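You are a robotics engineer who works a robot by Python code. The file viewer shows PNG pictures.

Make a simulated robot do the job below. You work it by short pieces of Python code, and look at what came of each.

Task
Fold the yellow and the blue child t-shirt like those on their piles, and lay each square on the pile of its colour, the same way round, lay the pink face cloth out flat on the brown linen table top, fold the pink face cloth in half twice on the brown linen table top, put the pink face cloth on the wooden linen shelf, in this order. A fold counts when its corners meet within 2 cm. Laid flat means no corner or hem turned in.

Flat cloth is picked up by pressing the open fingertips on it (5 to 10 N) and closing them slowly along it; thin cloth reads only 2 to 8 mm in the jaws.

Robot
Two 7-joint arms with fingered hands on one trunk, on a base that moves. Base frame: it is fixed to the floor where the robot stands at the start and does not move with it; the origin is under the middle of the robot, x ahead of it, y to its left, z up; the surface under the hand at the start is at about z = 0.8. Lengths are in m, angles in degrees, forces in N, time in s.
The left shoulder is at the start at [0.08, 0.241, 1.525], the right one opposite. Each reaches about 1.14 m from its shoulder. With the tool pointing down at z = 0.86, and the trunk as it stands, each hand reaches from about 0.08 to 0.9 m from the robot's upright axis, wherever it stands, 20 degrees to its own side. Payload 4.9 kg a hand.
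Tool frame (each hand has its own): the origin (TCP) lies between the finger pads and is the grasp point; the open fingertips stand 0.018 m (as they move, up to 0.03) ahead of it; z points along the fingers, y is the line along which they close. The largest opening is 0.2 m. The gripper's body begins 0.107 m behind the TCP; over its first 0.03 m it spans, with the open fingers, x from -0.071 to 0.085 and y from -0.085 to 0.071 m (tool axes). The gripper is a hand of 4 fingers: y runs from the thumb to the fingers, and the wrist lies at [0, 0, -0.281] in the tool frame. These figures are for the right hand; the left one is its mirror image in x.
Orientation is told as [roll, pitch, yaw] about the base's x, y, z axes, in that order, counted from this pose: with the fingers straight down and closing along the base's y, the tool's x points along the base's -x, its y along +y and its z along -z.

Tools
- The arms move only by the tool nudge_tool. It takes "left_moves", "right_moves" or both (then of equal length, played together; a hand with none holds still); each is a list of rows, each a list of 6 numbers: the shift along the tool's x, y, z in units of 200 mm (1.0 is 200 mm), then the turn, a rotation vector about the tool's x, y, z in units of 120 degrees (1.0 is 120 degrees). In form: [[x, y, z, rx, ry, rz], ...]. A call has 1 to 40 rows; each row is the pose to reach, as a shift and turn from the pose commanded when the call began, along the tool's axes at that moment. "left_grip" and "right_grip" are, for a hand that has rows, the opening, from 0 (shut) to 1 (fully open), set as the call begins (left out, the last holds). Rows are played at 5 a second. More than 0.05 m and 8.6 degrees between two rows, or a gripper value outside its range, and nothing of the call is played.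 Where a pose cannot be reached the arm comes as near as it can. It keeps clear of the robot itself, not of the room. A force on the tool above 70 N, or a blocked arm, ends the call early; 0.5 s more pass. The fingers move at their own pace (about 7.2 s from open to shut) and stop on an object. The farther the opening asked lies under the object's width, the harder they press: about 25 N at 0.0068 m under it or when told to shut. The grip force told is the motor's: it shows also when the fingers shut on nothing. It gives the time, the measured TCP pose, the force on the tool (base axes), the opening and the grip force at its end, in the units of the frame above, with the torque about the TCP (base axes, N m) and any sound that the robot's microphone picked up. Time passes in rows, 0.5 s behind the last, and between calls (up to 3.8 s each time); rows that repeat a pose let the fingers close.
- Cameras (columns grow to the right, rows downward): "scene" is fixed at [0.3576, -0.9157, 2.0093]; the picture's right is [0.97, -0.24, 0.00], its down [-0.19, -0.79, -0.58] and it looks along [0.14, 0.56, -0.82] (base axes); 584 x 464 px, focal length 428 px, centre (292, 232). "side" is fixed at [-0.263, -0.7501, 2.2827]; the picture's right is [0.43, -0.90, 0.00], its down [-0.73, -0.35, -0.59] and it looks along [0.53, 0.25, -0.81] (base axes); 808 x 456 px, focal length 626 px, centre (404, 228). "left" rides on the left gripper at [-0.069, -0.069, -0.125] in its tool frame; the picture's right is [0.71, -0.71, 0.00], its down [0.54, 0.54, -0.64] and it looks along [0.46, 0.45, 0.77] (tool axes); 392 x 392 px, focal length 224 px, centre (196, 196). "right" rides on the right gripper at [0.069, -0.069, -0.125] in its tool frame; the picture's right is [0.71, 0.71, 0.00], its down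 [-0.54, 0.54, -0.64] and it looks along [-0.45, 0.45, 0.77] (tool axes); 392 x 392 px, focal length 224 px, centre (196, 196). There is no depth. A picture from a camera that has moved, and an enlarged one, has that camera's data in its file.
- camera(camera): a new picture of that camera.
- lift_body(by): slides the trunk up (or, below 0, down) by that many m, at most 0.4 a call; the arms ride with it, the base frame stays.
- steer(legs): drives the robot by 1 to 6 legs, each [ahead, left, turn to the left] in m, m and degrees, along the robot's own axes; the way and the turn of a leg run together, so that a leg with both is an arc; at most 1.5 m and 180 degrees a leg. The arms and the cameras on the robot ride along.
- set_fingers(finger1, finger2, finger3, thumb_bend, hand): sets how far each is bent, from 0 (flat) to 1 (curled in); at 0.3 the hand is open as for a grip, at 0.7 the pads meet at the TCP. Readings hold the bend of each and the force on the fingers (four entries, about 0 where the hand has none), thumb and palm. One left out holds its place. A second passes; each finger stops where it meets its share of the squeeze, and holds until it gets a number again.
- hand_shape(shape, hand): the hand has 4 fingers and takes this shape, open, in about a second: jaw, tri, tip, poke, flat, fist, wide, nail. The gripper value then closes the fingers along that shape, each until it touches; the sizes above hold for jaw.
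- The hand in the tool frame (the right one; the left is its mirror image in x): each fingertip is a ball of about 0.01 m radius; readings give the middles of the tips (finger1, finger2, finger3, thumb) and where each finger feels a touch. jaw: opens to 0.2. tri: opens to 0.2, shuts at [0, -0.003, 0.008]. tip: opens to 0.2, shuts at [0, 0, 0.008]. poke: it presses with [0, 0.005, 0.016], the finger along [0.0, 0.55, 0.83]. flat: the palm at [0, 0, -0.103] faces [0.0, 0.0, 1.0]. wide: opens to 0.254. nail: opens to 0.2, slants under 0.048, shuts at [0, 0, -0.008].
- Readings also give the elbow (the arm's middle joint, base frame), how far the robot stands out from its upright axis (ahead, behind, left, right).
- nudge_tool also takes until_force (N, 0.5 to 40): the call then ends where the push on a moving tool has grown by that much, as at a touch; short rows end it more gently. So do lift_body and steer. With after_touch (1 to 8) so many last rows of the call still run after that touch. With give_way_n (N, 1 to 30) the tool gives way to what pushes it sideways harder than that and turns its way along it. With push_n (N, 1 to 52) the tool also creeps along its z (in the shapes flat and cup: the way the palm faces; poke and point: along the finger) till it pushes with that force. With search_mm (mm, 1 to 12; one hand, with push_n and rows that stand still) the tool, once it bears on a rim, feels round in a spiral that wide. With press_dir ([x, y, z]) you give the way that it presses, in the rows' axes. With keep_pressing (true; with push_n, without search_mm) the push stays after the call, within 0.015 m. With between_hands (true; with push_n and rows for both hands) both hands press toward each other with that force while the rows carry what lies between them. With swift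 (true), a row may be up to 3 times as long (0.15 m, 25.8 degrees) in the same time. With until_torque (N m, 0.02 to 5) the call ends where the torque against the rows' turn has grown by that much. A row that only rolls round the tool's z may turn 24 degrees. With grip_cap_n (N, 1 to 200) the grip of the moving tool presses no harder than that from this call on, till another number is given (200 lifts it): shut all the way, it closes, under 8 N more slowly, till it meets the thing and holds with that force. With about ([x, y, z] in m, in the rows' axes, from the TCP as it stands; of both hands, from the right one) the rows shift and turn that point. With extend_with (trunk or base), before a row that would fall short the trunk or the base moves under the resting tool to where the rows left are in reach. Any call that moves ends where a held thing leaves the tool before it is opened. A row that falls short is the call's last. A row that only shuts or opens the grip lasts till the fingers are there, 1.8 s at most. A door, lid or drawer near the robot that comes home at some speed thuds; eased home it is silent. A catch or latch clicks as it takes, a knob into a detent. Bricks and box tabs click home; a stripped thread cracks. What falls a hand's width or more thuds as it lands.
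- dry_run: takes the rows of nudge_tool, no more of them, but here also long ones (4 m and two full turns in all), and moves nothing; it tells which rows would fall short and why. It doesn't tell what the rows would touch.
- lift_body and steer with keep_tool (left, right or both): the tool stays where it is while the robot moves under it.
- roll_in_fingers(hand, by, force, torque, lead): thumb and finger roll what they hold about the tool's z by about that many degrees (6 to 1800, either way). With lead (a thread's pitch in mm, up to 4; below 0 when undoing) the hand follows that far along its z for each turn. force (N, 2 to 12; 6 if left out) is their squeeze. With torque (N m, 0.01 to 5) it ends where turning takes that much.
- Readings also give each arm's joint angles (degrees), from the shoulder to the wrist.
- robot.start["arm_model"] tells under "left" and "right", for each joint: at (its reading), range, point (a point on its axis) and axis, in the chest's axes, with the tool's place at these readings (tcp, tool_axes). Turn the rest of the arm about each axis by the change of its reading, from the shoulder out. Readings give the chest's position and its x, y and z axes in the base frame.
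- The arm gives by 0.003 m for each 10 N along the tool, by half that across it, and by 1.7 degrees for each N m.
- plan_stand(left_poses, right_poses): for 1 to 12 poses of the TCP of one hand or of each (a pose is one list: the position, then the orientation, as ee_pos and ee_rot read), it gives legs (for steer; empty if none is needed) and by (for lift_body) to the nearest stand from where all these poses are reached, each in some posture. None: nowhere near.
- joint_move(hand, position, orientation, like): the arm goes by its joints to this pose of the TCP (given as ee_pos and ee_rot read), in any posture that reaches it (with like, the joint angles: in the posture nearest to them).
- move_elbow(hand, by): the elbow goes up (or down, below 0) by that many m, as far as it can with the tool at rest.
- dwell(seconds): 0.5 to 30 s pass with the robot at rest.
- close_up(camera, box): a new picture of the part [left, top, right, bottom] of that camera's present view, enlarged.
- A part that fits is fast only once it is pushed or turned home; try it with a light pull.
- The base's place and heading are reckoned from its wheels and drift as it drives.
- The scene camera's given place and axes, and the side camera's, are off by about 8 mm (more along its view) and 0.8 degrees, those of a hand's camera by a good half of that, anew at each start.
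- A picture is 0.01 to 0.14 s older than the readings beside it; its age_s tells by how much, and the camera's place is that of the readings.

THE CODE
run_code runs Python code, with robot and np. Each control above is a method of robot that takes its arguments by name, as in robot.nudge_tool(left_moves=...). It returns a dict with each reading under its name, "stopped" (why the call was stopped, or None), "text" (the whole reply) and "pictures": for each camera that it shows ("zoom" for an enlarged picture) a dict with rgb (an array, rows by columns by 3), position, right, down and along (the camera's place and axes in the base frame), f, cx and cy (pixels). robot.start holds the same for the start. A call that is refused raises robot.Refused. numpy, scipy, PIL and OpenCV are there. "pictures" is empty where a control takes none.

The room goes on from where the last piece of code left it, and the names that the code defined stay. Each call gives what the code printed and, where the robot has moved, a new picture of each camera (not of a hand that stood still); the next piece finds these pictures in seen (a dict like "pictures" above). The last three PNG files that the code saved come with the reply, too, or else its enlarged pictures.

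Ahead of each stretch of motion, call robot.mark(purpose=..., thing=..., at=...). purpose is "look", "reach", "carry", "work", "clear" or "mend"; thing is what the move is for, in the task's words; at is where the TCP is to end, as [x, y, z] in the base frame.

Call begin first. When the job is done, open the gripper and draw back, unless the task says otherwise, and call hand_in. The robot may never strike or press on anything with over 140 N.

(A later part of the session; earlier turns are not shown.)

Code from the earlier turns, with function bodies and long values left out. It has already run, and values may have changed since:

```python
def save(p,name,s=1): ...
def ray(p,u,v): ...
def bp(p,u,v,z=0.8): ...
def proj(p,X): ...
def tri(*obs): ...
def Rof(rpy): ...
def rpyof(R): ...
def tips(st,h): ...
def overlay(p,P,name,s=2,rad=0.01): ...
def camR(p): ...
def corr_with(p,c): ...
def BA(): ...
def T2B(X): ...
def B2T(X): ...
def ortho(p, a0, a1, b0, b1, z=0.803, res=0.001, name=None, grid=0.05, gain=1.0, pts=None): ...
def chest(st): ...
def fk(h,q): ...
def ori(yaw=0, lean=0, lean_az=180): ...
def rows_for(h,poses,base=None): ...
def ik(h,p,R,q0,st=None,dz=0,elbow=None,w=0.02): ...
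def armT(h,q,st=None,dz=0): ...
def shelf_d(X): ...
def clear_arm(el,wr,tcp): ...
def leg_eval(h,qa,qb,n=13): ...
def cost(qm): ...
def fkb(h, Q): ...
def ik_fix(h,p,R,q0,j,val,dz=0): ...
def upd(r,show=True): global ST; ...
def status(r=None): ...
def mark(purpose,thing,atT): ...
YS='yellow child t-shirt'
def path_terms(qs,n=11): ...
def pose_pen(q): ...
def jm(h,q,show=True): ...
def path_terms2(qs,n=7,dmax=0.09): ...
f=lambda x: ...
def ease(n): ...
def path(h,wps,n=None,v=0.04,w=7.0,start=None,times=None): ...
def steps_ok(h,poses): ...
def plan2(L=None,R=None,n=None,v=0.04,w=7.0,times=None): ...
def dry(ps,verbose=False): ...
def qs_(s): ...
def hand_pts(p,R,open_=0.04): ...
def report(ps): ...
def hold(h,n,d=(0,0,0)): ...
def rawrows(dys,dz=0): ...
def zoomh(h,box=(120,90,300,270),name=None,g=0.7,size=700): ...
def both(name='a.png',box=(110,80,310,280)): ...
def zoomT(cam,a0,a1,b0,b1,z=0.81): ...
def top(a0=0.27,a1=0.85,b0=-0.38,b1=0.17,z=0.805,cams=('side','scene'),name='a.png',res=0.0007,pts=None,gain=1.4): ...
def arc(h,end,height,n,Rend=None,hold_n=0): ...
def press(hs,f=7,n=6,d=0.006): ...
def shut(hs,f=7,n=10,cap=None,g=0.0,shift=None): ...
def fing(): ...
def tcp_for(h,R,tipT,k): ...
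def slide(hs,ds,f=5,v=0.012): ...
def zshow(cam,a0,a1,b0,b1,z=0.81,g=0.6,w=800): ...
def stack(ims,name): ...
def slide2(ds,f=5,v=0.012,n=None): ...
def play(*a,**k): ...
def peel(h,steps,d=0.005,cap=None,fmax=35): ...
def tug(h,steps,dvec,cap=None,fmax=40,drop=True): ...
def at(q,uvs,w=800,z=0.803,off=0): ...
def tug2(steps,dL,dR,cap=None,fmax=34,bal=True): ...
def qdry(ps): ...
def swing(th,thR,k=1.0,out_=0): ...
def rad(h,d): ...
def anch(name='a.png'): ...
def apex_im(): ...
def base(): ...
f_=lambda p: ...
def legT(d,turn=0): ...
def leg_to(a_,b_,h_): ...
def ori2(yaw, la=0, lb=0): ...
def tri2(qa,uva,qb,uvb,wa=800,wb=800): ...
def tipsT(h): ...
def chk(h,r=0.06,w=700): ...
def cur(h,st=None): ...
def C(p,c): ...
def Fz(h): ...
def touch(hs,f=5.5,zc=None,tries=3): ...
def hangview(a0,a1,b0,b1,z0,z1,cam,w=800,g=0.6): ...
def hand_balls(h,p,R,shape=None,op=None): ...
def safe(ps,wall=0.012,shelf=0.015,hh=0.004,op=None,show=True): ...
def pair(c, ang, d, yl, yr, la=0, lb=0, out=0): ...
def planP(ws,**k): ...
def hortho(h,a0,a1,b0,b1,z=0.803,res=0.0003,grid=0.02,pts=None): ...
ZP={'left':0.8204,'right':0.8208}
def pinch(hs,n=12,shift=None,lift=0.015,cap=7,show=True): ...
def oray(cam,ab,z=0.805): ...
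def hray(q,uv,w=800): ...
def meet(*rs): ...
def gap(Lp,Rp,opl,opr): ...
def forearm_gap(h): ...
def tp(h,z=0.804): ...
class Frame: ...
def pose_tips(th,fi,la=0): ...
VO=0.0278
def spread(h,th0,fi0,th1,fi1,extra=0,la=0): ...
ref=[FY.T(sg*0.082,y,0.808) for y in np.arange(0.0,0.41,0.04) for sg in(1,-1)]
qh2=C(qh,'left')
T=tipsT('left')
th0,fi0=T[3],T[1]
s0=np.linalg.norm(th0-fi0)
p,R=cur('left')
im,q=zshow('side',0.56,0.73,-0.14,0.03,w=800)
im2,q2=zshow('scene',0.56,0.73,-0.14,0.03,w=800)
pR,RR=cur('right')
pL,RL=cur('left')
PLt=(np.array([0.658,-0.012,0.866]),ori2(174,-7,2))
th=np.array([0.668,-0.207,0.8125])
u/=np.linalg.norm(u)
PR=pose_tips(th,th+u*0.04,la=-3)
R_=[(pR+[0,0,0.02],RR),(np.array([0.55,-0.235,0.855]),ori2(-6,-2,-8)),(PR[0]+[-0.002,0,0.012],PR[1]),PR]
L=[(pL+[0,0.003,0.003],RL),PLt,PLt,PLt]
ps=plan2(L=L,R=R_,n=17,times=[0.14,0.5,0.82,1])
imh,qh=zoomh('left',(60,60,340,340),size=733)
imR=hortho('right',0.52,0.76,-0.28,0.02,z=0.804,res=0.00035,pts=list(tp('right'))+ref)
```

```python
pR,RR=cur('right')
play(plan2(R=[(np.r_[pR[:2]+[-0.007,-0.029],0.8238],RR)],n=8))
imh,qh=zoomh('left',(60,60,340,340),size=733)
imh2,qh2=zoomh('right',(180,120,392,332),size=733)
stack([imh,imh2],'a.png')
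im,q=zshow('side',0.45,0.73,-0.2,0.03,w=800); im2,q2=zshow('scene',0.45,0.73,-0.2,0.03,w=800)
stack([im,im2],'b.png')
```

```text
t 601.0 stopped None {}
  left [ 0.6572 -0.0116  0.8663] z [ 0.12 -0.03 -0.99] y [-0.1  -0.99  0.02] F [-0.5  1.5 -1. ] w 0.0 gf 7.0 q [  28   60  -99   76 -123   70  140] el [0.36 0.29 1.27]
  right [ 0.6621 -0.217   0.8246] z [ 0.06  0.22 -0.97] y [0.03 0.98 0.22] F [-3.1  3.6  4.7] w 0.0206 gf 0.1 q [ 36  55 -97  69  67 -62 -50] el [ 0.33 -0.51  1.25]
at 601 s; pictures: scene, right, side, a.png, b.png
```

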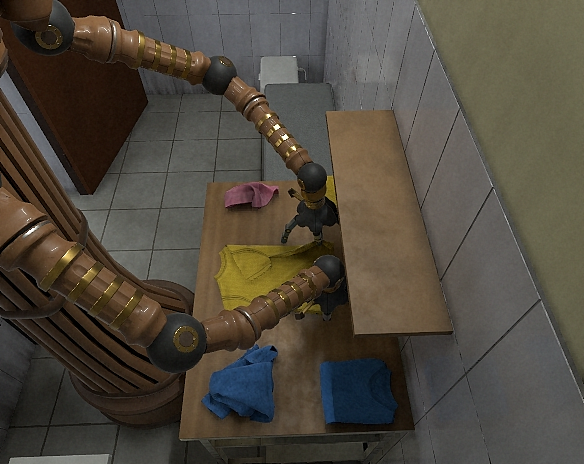

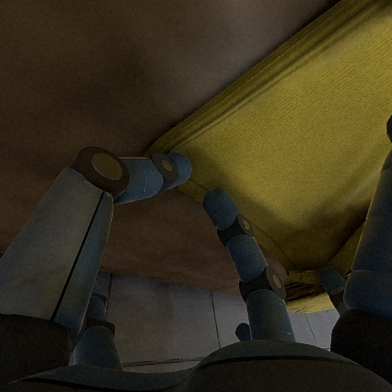

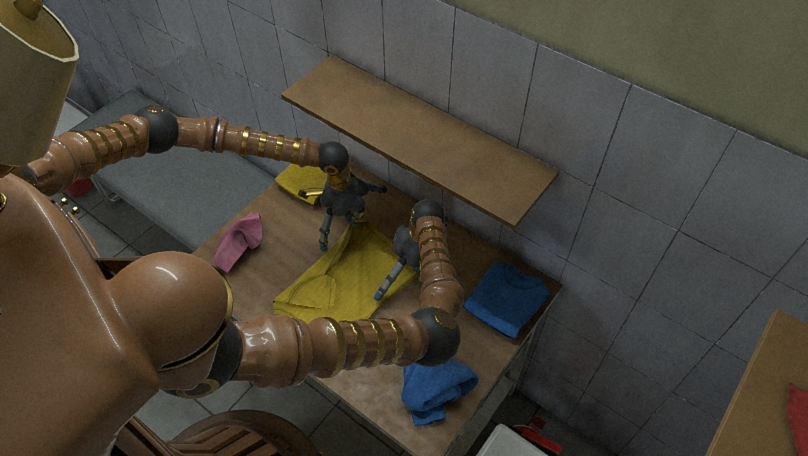

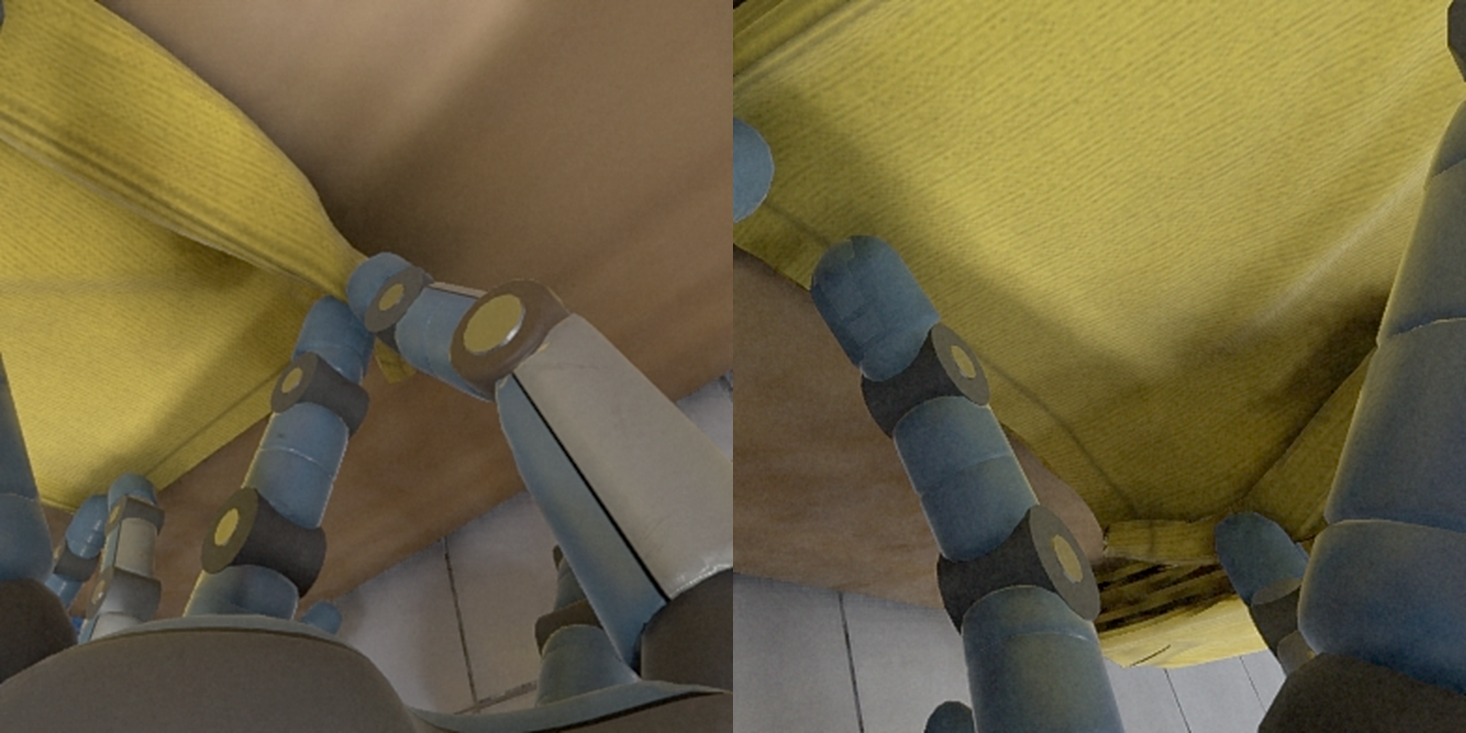

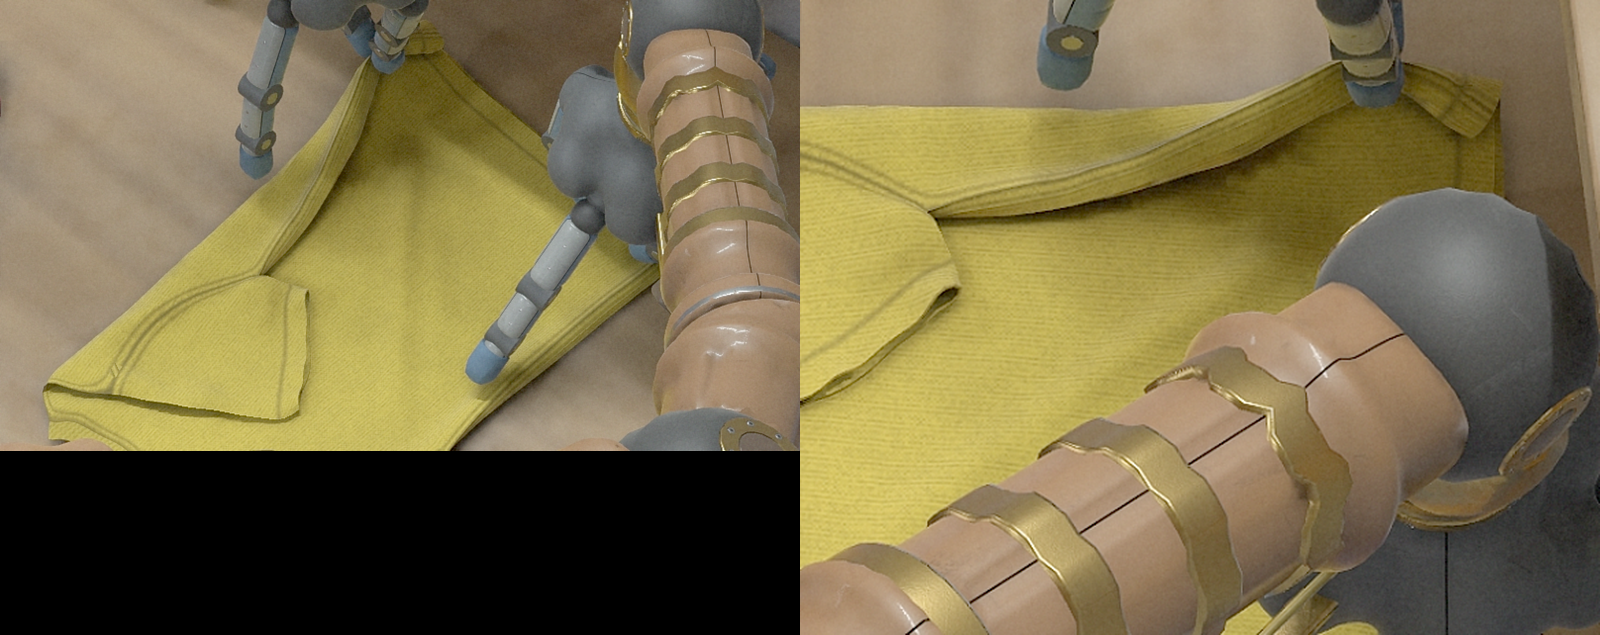

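```python
pR,RR=cur('right'); pL,RL=cur('left')
R_=[(pR+[-0.004,-0.006,0.016],RR),(np.array([0.56,-0.27,0.862]),ori2(-5,-1,-6)),(np.array([0.44,-0.265,0.852]),ori(-9)),(np.array([0.395,-0.258,0.838]),ori(-11))]
L=[(pL+[0,-0.002,0],RL),(np.array([0.657,-0.03,0.868]),ori2(174,-7,0)),(np.array([0.655,-0.054,0.855]),ori2(174,-5,-5)),(np.array([0.654,-0.068,0.834]),ori2(174,-2,-10))]
ps=plan2(L=L,R=R_,n=15,times=[0.15,0.48,0.76,1])
safe(ps,op=0.02,shelf=0.008)
mark('work',YS,L[-1][0]); play(ps,rg_=0.24)
imL=hortho('left',0.52,0.76,-0.16,0.06,z=0.81,res=0.0003,pts=list(tp('left',0.81))+ref)
imR=hortho('right',0.28,0.54,-0.34,-0.08,z=0.804,res=0.0003,pts=list(tp('right'))+ref)
stack([imL,imR],'a.png')
qs=top(0.25,0.77,-0.36,0.08,res=0.0006,name='b.png',z=0.808,pts=ref)
```

```text
left 15 rows; wall gap 0.062 shelf gap 0.016 zmin 0.813
right 15 rows; wall gap 0.056 shelf gap 0.026 zmin 0.807
hand-hand gap 0.055
t 604.3 stopped None {}
  left [ 0.654  -0.0684  0.8338] z [ 0.04  0.18 -0.98] y [-0.1  -0.98 -0.18] F [-0.7  0.1  0.9] w 0.0 gf 7.0 q [   8   60  -97   57 -120   76  141] el [0.39 0.17 1.28]
  right [ 0.3945 -0.2589  0.8377] z [-0.  0. -1.] y [0.19 0.98 0.  ] F [0.4 0.1 0.6] w 0.0472 gf 0.1 q [  60   55 -123  112   44  -79  -12] el [ 0.21 -0.62  1.23]
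at 604 s; pictures: scene, right, left, side, a.png, b.png
```

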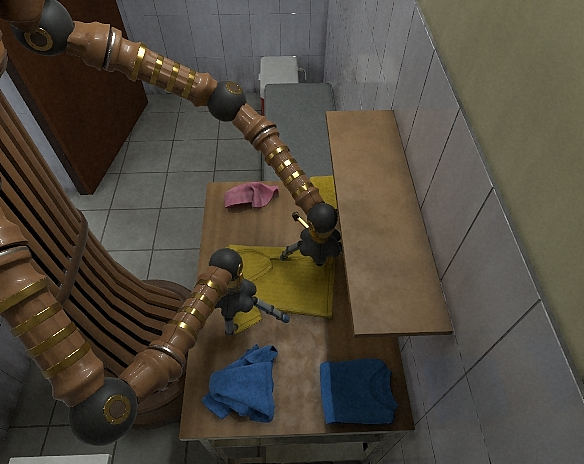

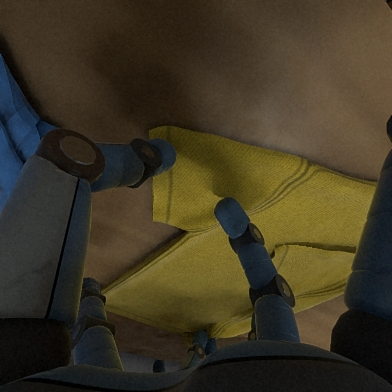

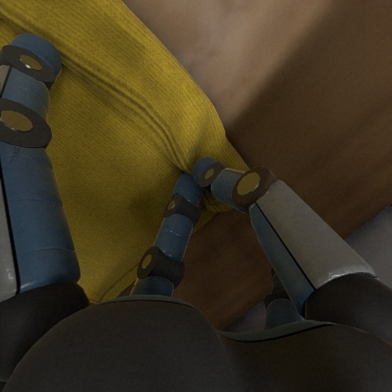

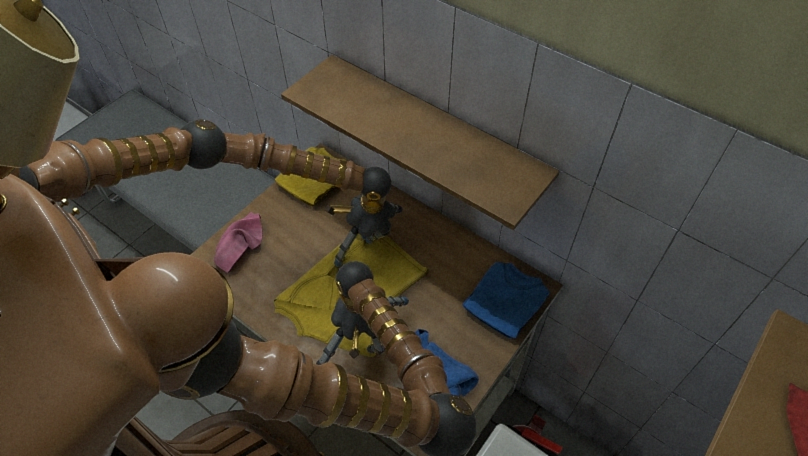

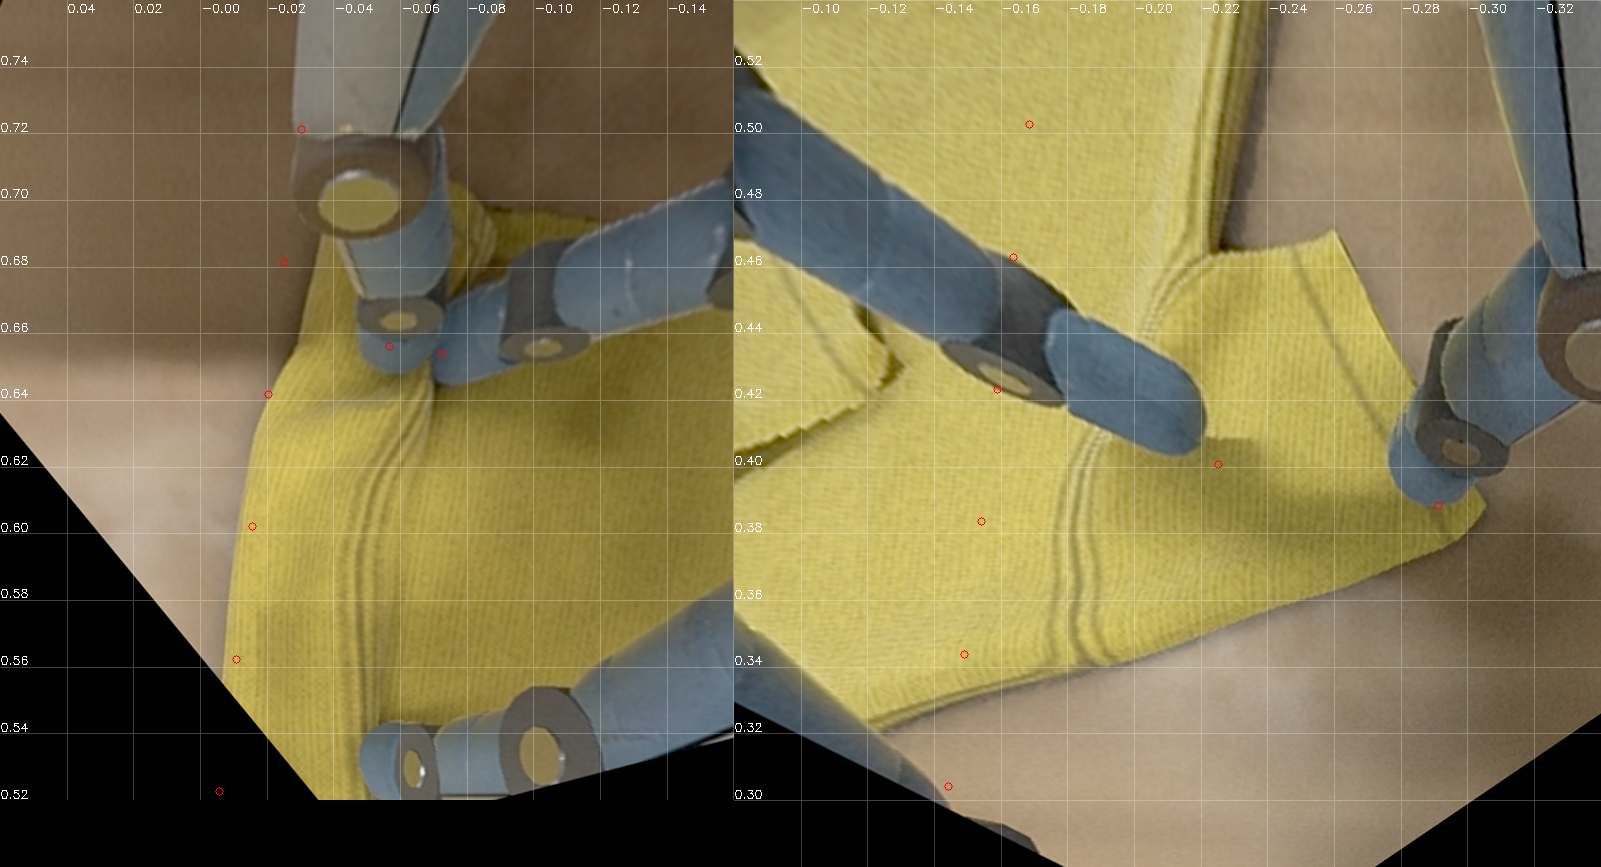

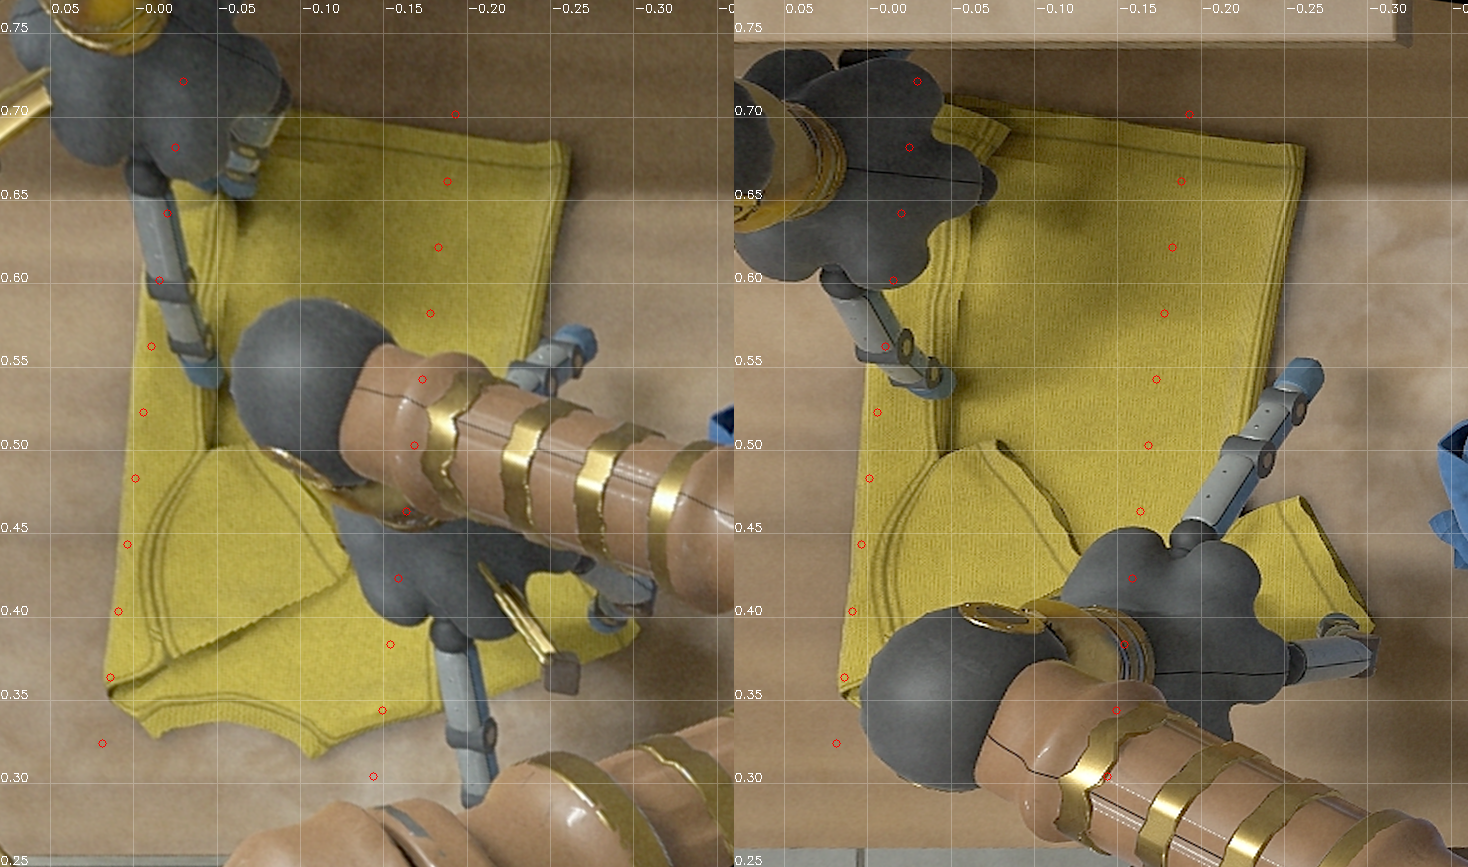

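```python
T=tipsT('left'); th0,fi0=T[3],T[1]; u=(fi0-th0)/np.linalg.norm(fi0-th0); fi0=th0+u*0.02
ps,g=spread('left',th0,fi0,th0+[0,0.002,-0.003],th0+[-0.005,-0.05,-0.008],la=-2)
pl=ps[-1]; ps+= [(pl[0]+[-0.002*k,0,0.004*k],pl[1]) for k in(1,2,3,4)]
n=len(ps)
PR=(np.array([0.3935,-0.2605,ZP['right']]),ori(-11))
mark('clear',YS,ps[-1][0])
play(safe({'left':ps,'right':path('right',[PR],n=n)},op=0.04,shelf=0.008),lg=g)
imL=hortho('left',0.52,0.76,-0.16,0.06,z=0.81,res=0.0003,pts=list(tp('left',0.81))+ref)
imR=hortho('right',0.28,0.54,-0.34,-0.08,z=0.804,res=0.0003,pts=list(tp('right'))+ref)
stack([imL,imR],'a.png')
qs=top(0.25,0.77,-0.36,0.08,res=0.0006,name='b.png',z=0.808,pts=ref)
```

```text
left 10 rows; wall gap 0.065 shelf gap 0.026 zmin 0.806
right 10 rows; wall gap 0.325 shelf gap 0.243 zmin 0.803
hand-hand gap 0.126
t 606.7 stopped None {}
  left [ 0.6458 -0.0814  0.843 ] z [ 0.04  0.1  -0.99] y [-0.1  -0.99 -0.1 ] F [0.5 0.5 0.1] w 0.0325 gf 0.0 q [  12   60  -97   63 -120   74  143] el [0.39 0.19 1.27]
  right [ 0.3937 -0.2608  0.821 ] z [ 0. -0. -1.] y [ 0.19  0.98 -0.  ] F [-0.8 -0.7  2.7] w 0.048 gf 0.2 q [  60   54 -124  111   43  -78  -12] el [ 0.21 -0.62  1.22]
at 607 s; pictures: scene, right, left, side, a.png, b.png
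```

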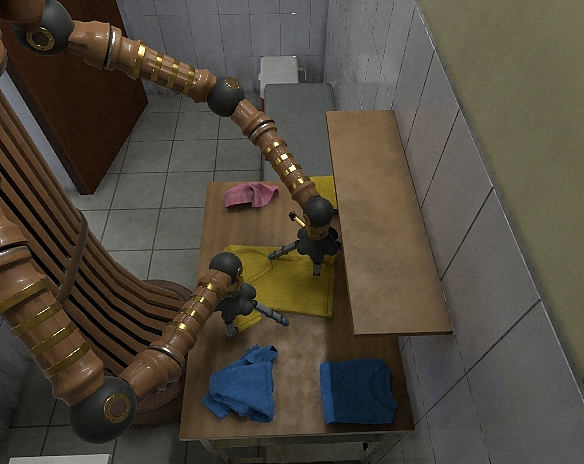

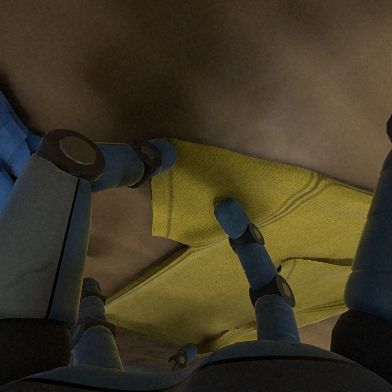

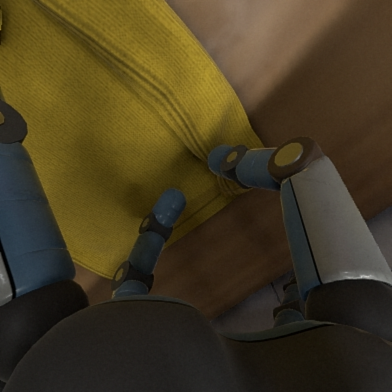

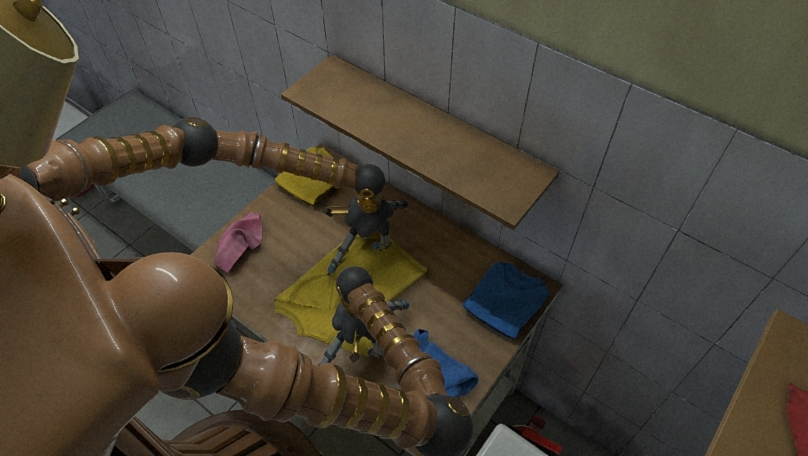

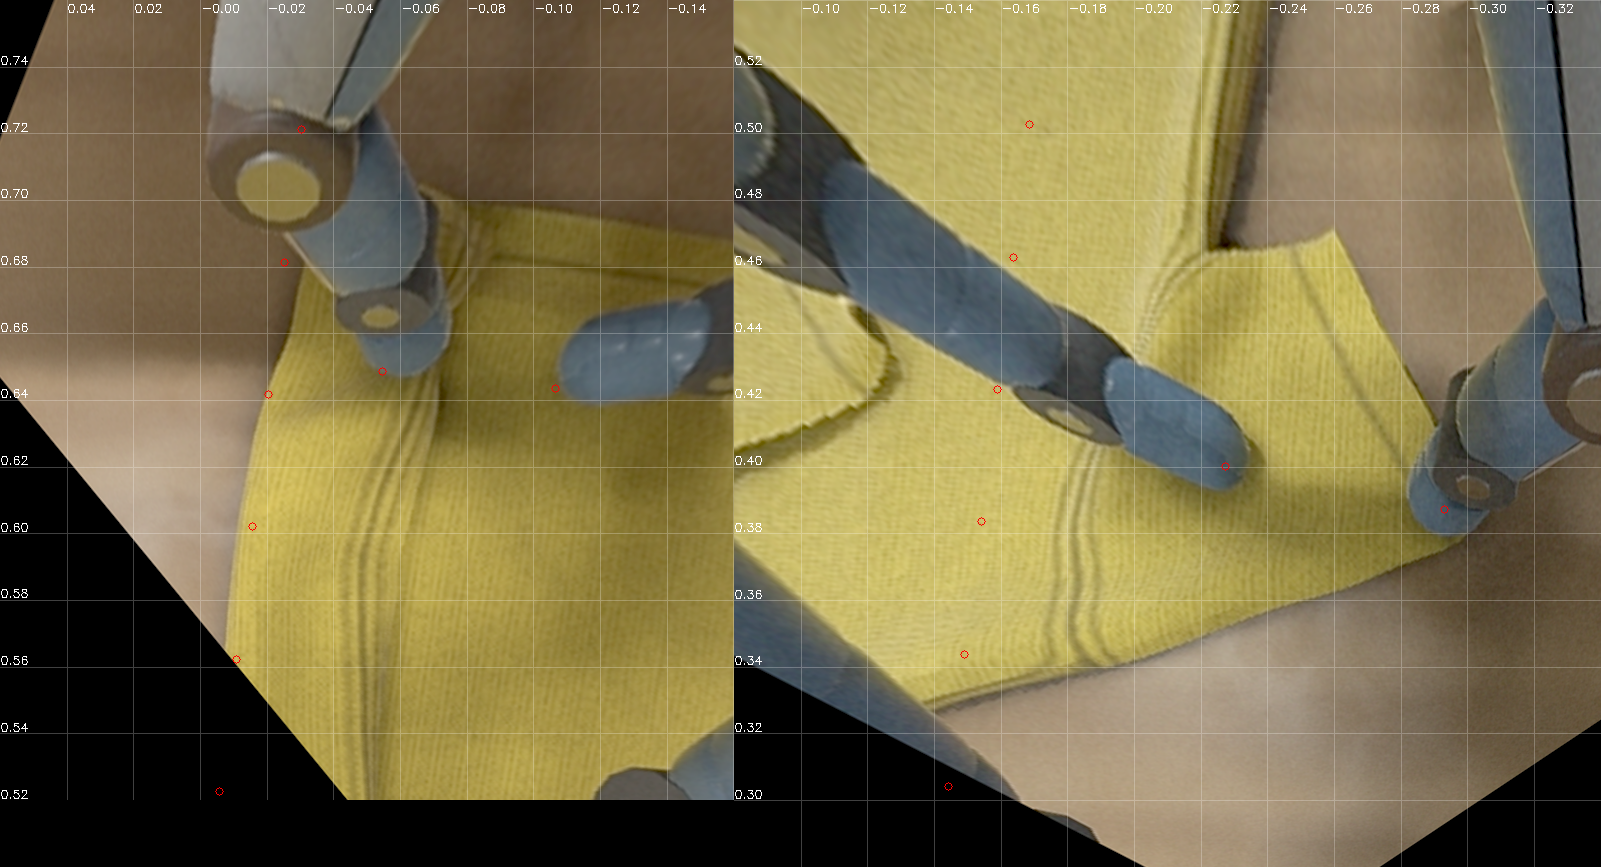

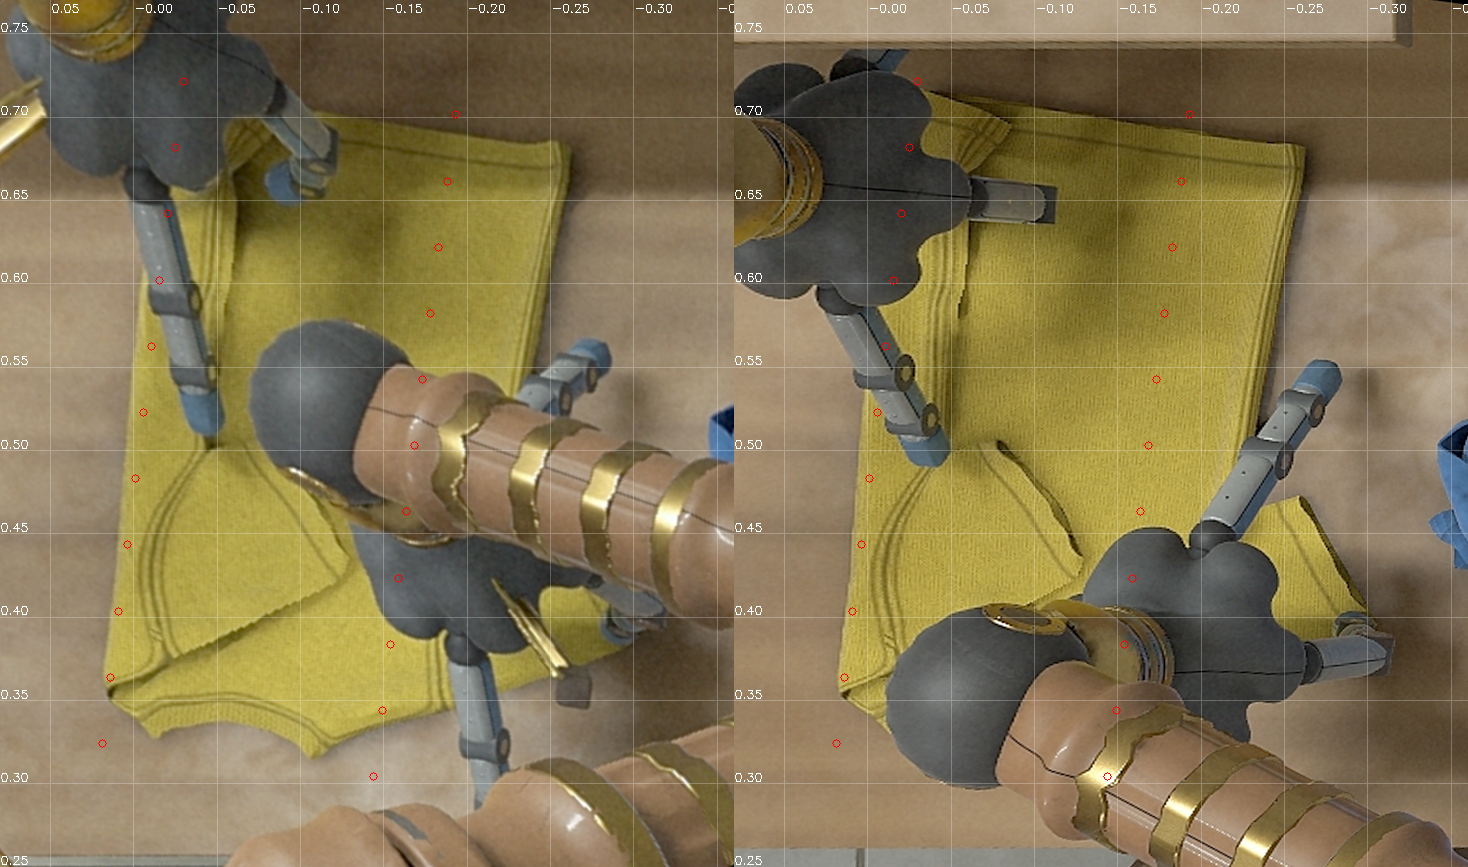

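```python
FY=Frame((0.32,-0.06),-8.2)
ref=[FY.T(sg*0.082,y,0.808) for y in np.arange(0.0,0.41,0.04) for sg in(1,-1)]
mark('work',YS,FY.T(-0.012,0.10,0.832))
R=cur('right')[1]
pinch(['right'],n=11,shift={'right':R[:,1]*0.022},lift=0.014)
p,R=cur('right'); print(FY.S(p))
im,q=zoomh('right',(70,70,290,290),'a.png')
```

```text
t 609.4 stopped None {}
  left [ 0.6458 -0.0815  0.843 ] z [ 0.04  0.1  -0.99] y [-0.1  -0.99 -0.1 ] F [0.4 0.6 0.2] w 0.0325 gf 0.1 q [  12   60  -97   63 -120   74  143] el [0.39 0.19 1.27]
  right [ 0.3975 -0.2394  0.8222] z [ 0.   -0.01 -1.  ] y [ 0.19  0.98 -0.01] F [-1.1 -1.4  4.1] w 0.0 gf 6.8 q [  58   53 -122  110   43  -79  -11] el [ 0.22 -0.6   1.21]
  left ff [0.0, 0.0, 0.0, 0.1, 0.0, 0.0] tips [[-146, -1, -13], [0, 26, 9], [146, 0, -13], [0, -26, 8]]
  right ff [0.1, 0.1, 0.1, 0.0, 0.1, 0.0] tips [[132, 1, -2], [0, 12, 9], [-134, 0, -4], [0, -9, 10]]
t 610.5 stopped None {}
  left [ 0.646  -0.0815  0.843 ] z [ 0.04  0.1  -0.99] y [-0.1  -0.99 -0.1 ] F [0.4 0.6 0.1] w 0.0325 gf 0.0 q [  12   60  -97   63 -120   74  143] el [0.39 0.19 1.27]
  right [ 0.3973 -0.2393  0.8339] z [ 0. -0. -1.] y [ 0.19  0.98 -0.  ] F [-1.8 -1.2 -1. ] w 0.0 gf 7.1 q [  58   53 -122  111   43  -80  -10] el [ 0.22 -0.61  1.22]
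[-0.1665  0.1021]
at 610 s; pictures: scene, right, side, a.png
```

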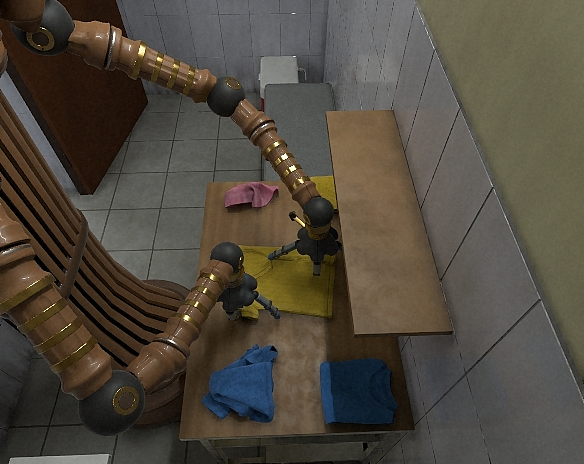

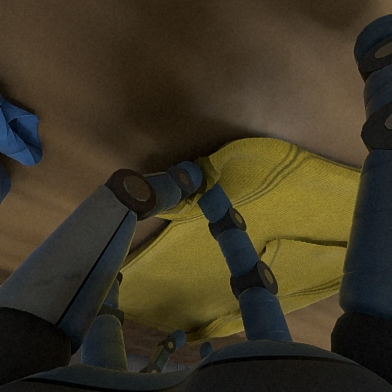

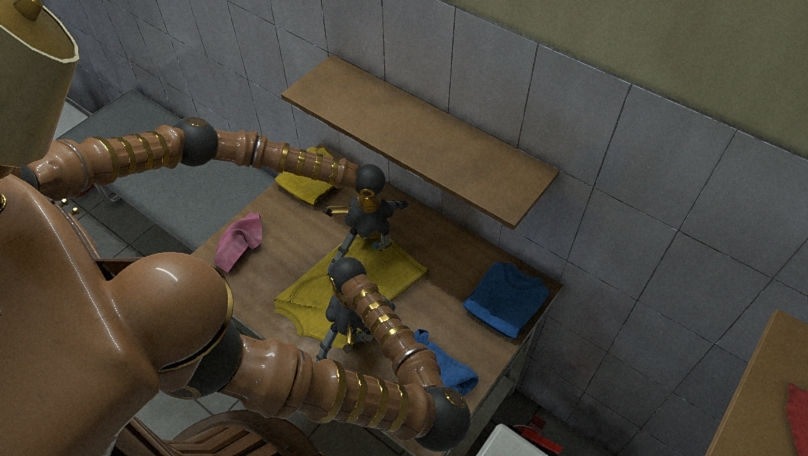

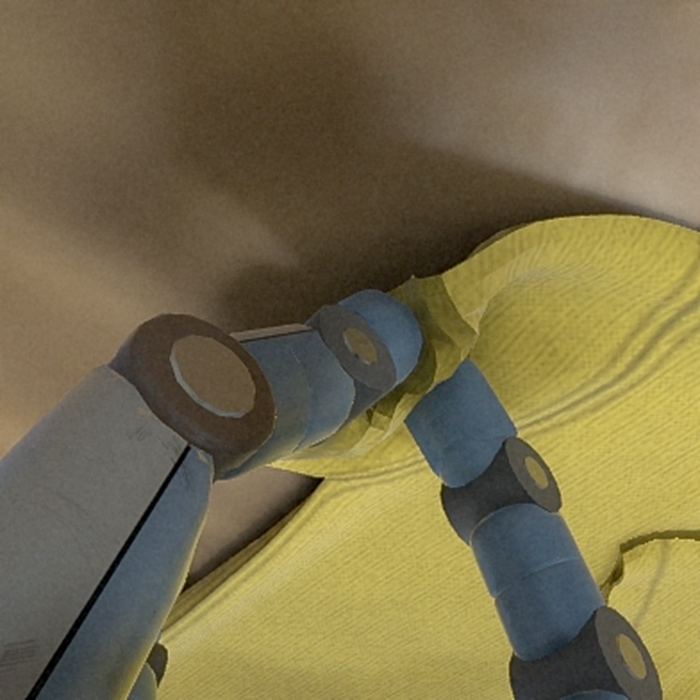

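```python
pL,RL=cur('left')
R_=[(FY.T(-0.146,0.102,0.870),ori(-9)),(FY.T(-0.095,0.098,0.905),ori(-5)),(FY.T(-0.05,0.093,0.914),ori(-2))]
L=[(pL+[-0.004,0.02,0.006],RL),(np.array([0.63,0.0,0.862]),ori2(170,-4,0)),(np.array([0.60,0.05,0.872]),ori2(165,-2,0))]
play(safe(plan2(L=L,R=R_,n=13),shelf=0.01))
im,q=zshow('side',0.3,0.75,-0.28,-0.04,w=900); im2,q2=zshow('scene',0.3,0.75,-0.28,-0.04,w=900)
stack([im,im2],'b.png')
qs=top(0.25,0.77,-0.3,0.08,res=0.0006,name='a.png',z=0.808,pts=ref)
```

```text
left 13 rows; wall gap 0.073 shelf gap 0.024 zmin 0.824
right 13 rows; wall gap 0.312 shelf gap 0.224 zmin 0.823
hand-hand gap 0.087
t 614.3 stopped None {}
  left [0.5995 0.05   0.8714] z [ 0.04 -0.   -1.  ] y [-0.26 -0.97 -0.01] F [-1.4  0.8  0.4] w 0.0325 gf 0.1 q [  37   61 -104   86 -121   74  132] el [0.33 0.35 1.28]
  right [ 0.4055 -0.1218  0.9145] z [-0.  0. -1.] y [0.04 1.   0.  ] F [ 0.4 -2.3  0.5] w 0.0 gf 7.1 q [  41   53 -109  114   49  -90   -9] el [ 0.29 -0.53  1.22]
at 614 s; pictures: scene, right, left, side, b.png, a.png
```

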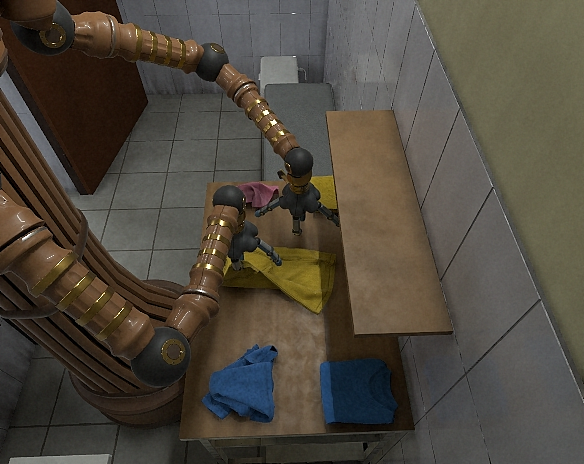

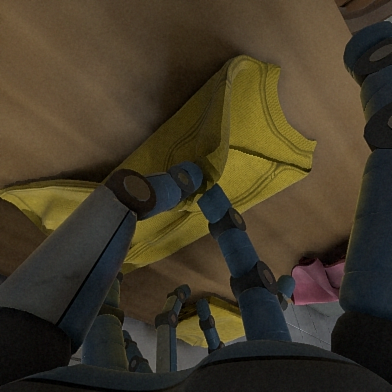

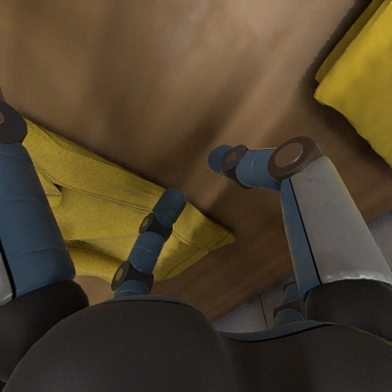

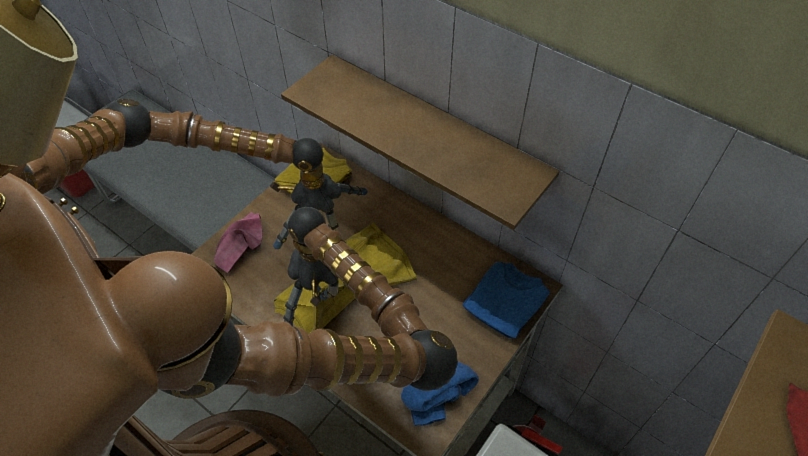

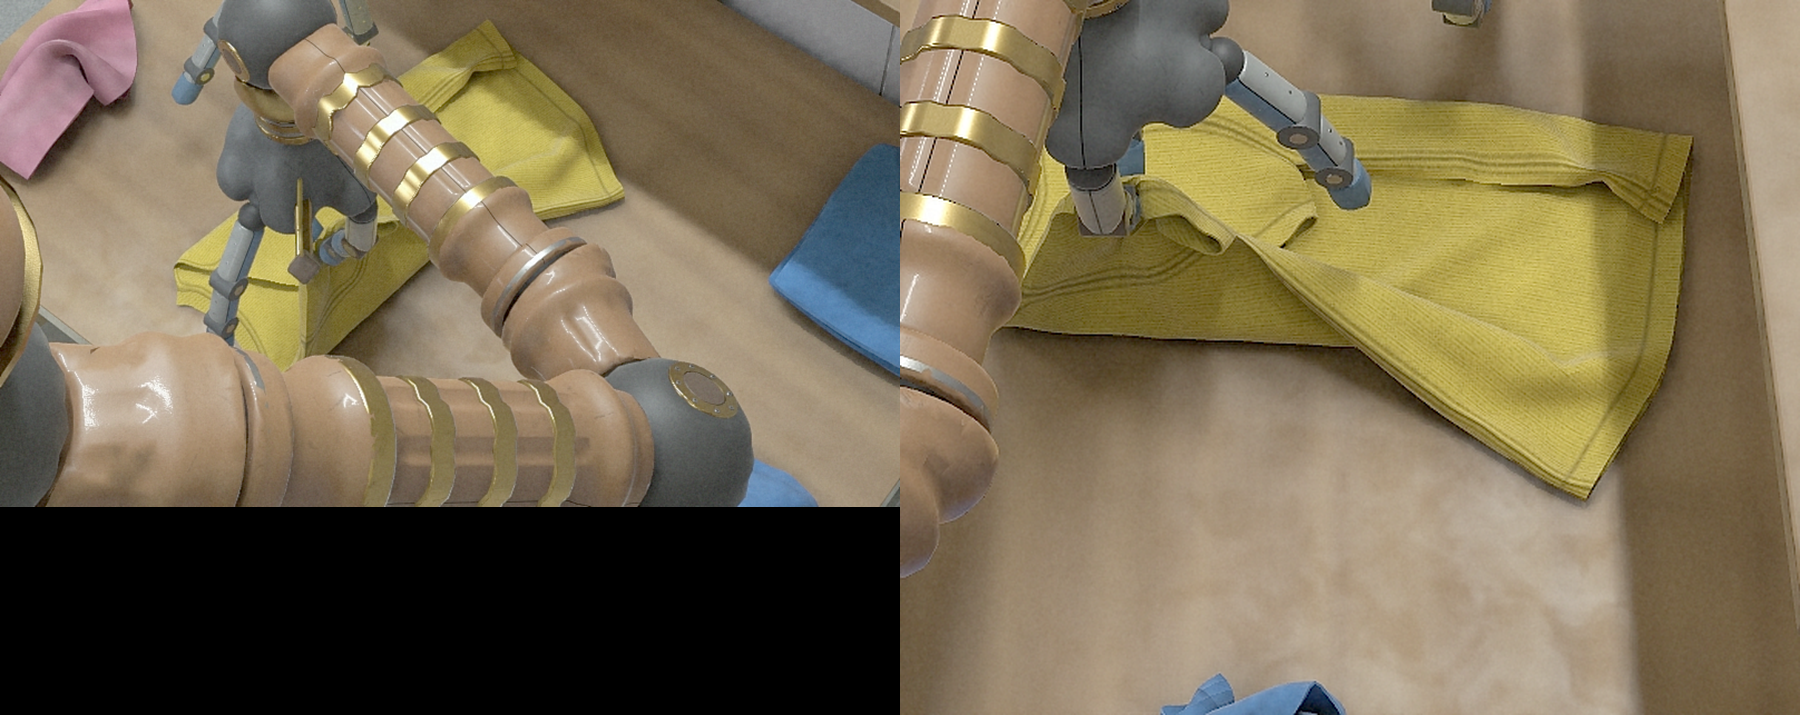

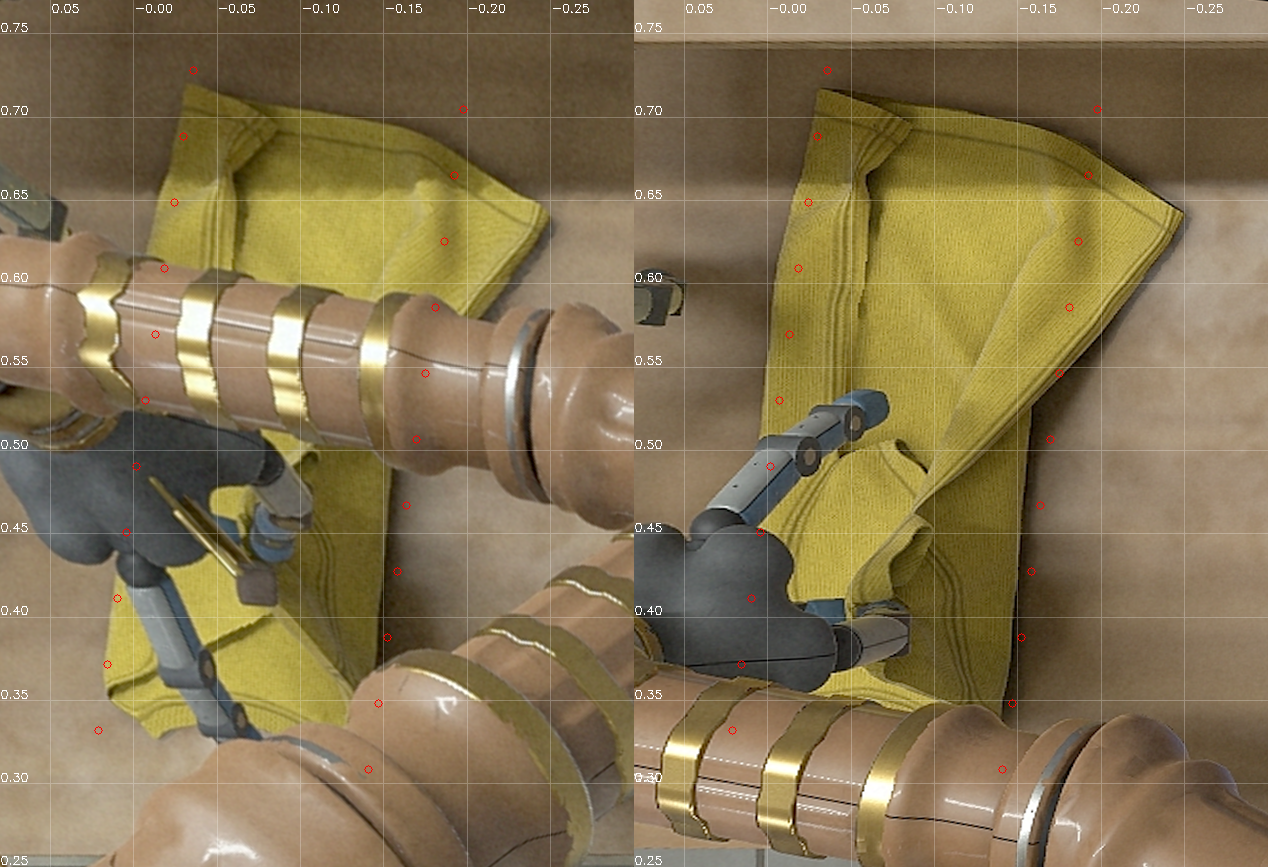

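```python
R_=[(FY.T(-0.074,0.103,0.890),ori(-4)),(FY.T(-0.045,0.104,0.874),ori(-1)),(FY.T(-0.014,0.102,0.840),ori(2))]
play(safe(plan2(R=R_,n=12),shelf=0.01))
im,q=zshow('side',0.3,0.75,-0.28,-0.04,w=900); im2,q2=zshow('scene',0.3,0.75,-0.28,-0.04,w=900)
stack([im,im2],'b.png')
qs=top(0.25,0.77,-0.3,0.08,res=0.0006,name='a.png',z=0.808,pts=ref)
imR=hortho('right',0.28,0.6,-0.24,0.02,z=0.81,res=0.00035,pts=list(tp('right',0.81))+ref); stack([imR],'c.png')
```

```text
right 12 rows; wall gap 0.298 shelf gap 0.216 zmin 0.822
hand-hand gap 0.050
t 617.2 stopped None {}
  left [0.5995 0.05   0.8716] z [ 0.04 -0.   -1.  ] y [-0.26 -0.97 -0.01] F [-1.4  0.9  0.3] w 0.0325 gf 0.0 q [  37   61 -104   86 -121   74  132] el [0.33 0.35 1.28]
  right [ 0.4192 -0.0888  0.8398] z [ 0. -0. -1.] y [-0.03  1.   -0.  ] F [-2.9 -0.1  0.6] w 0.0 gf 6.9 q [  34   50 -110  102   46  -83  -14] el [ 0.3  -0.48  1.2 ]
at 617 s; pictures: scene, right, side, b.png, a.png, c.png
```

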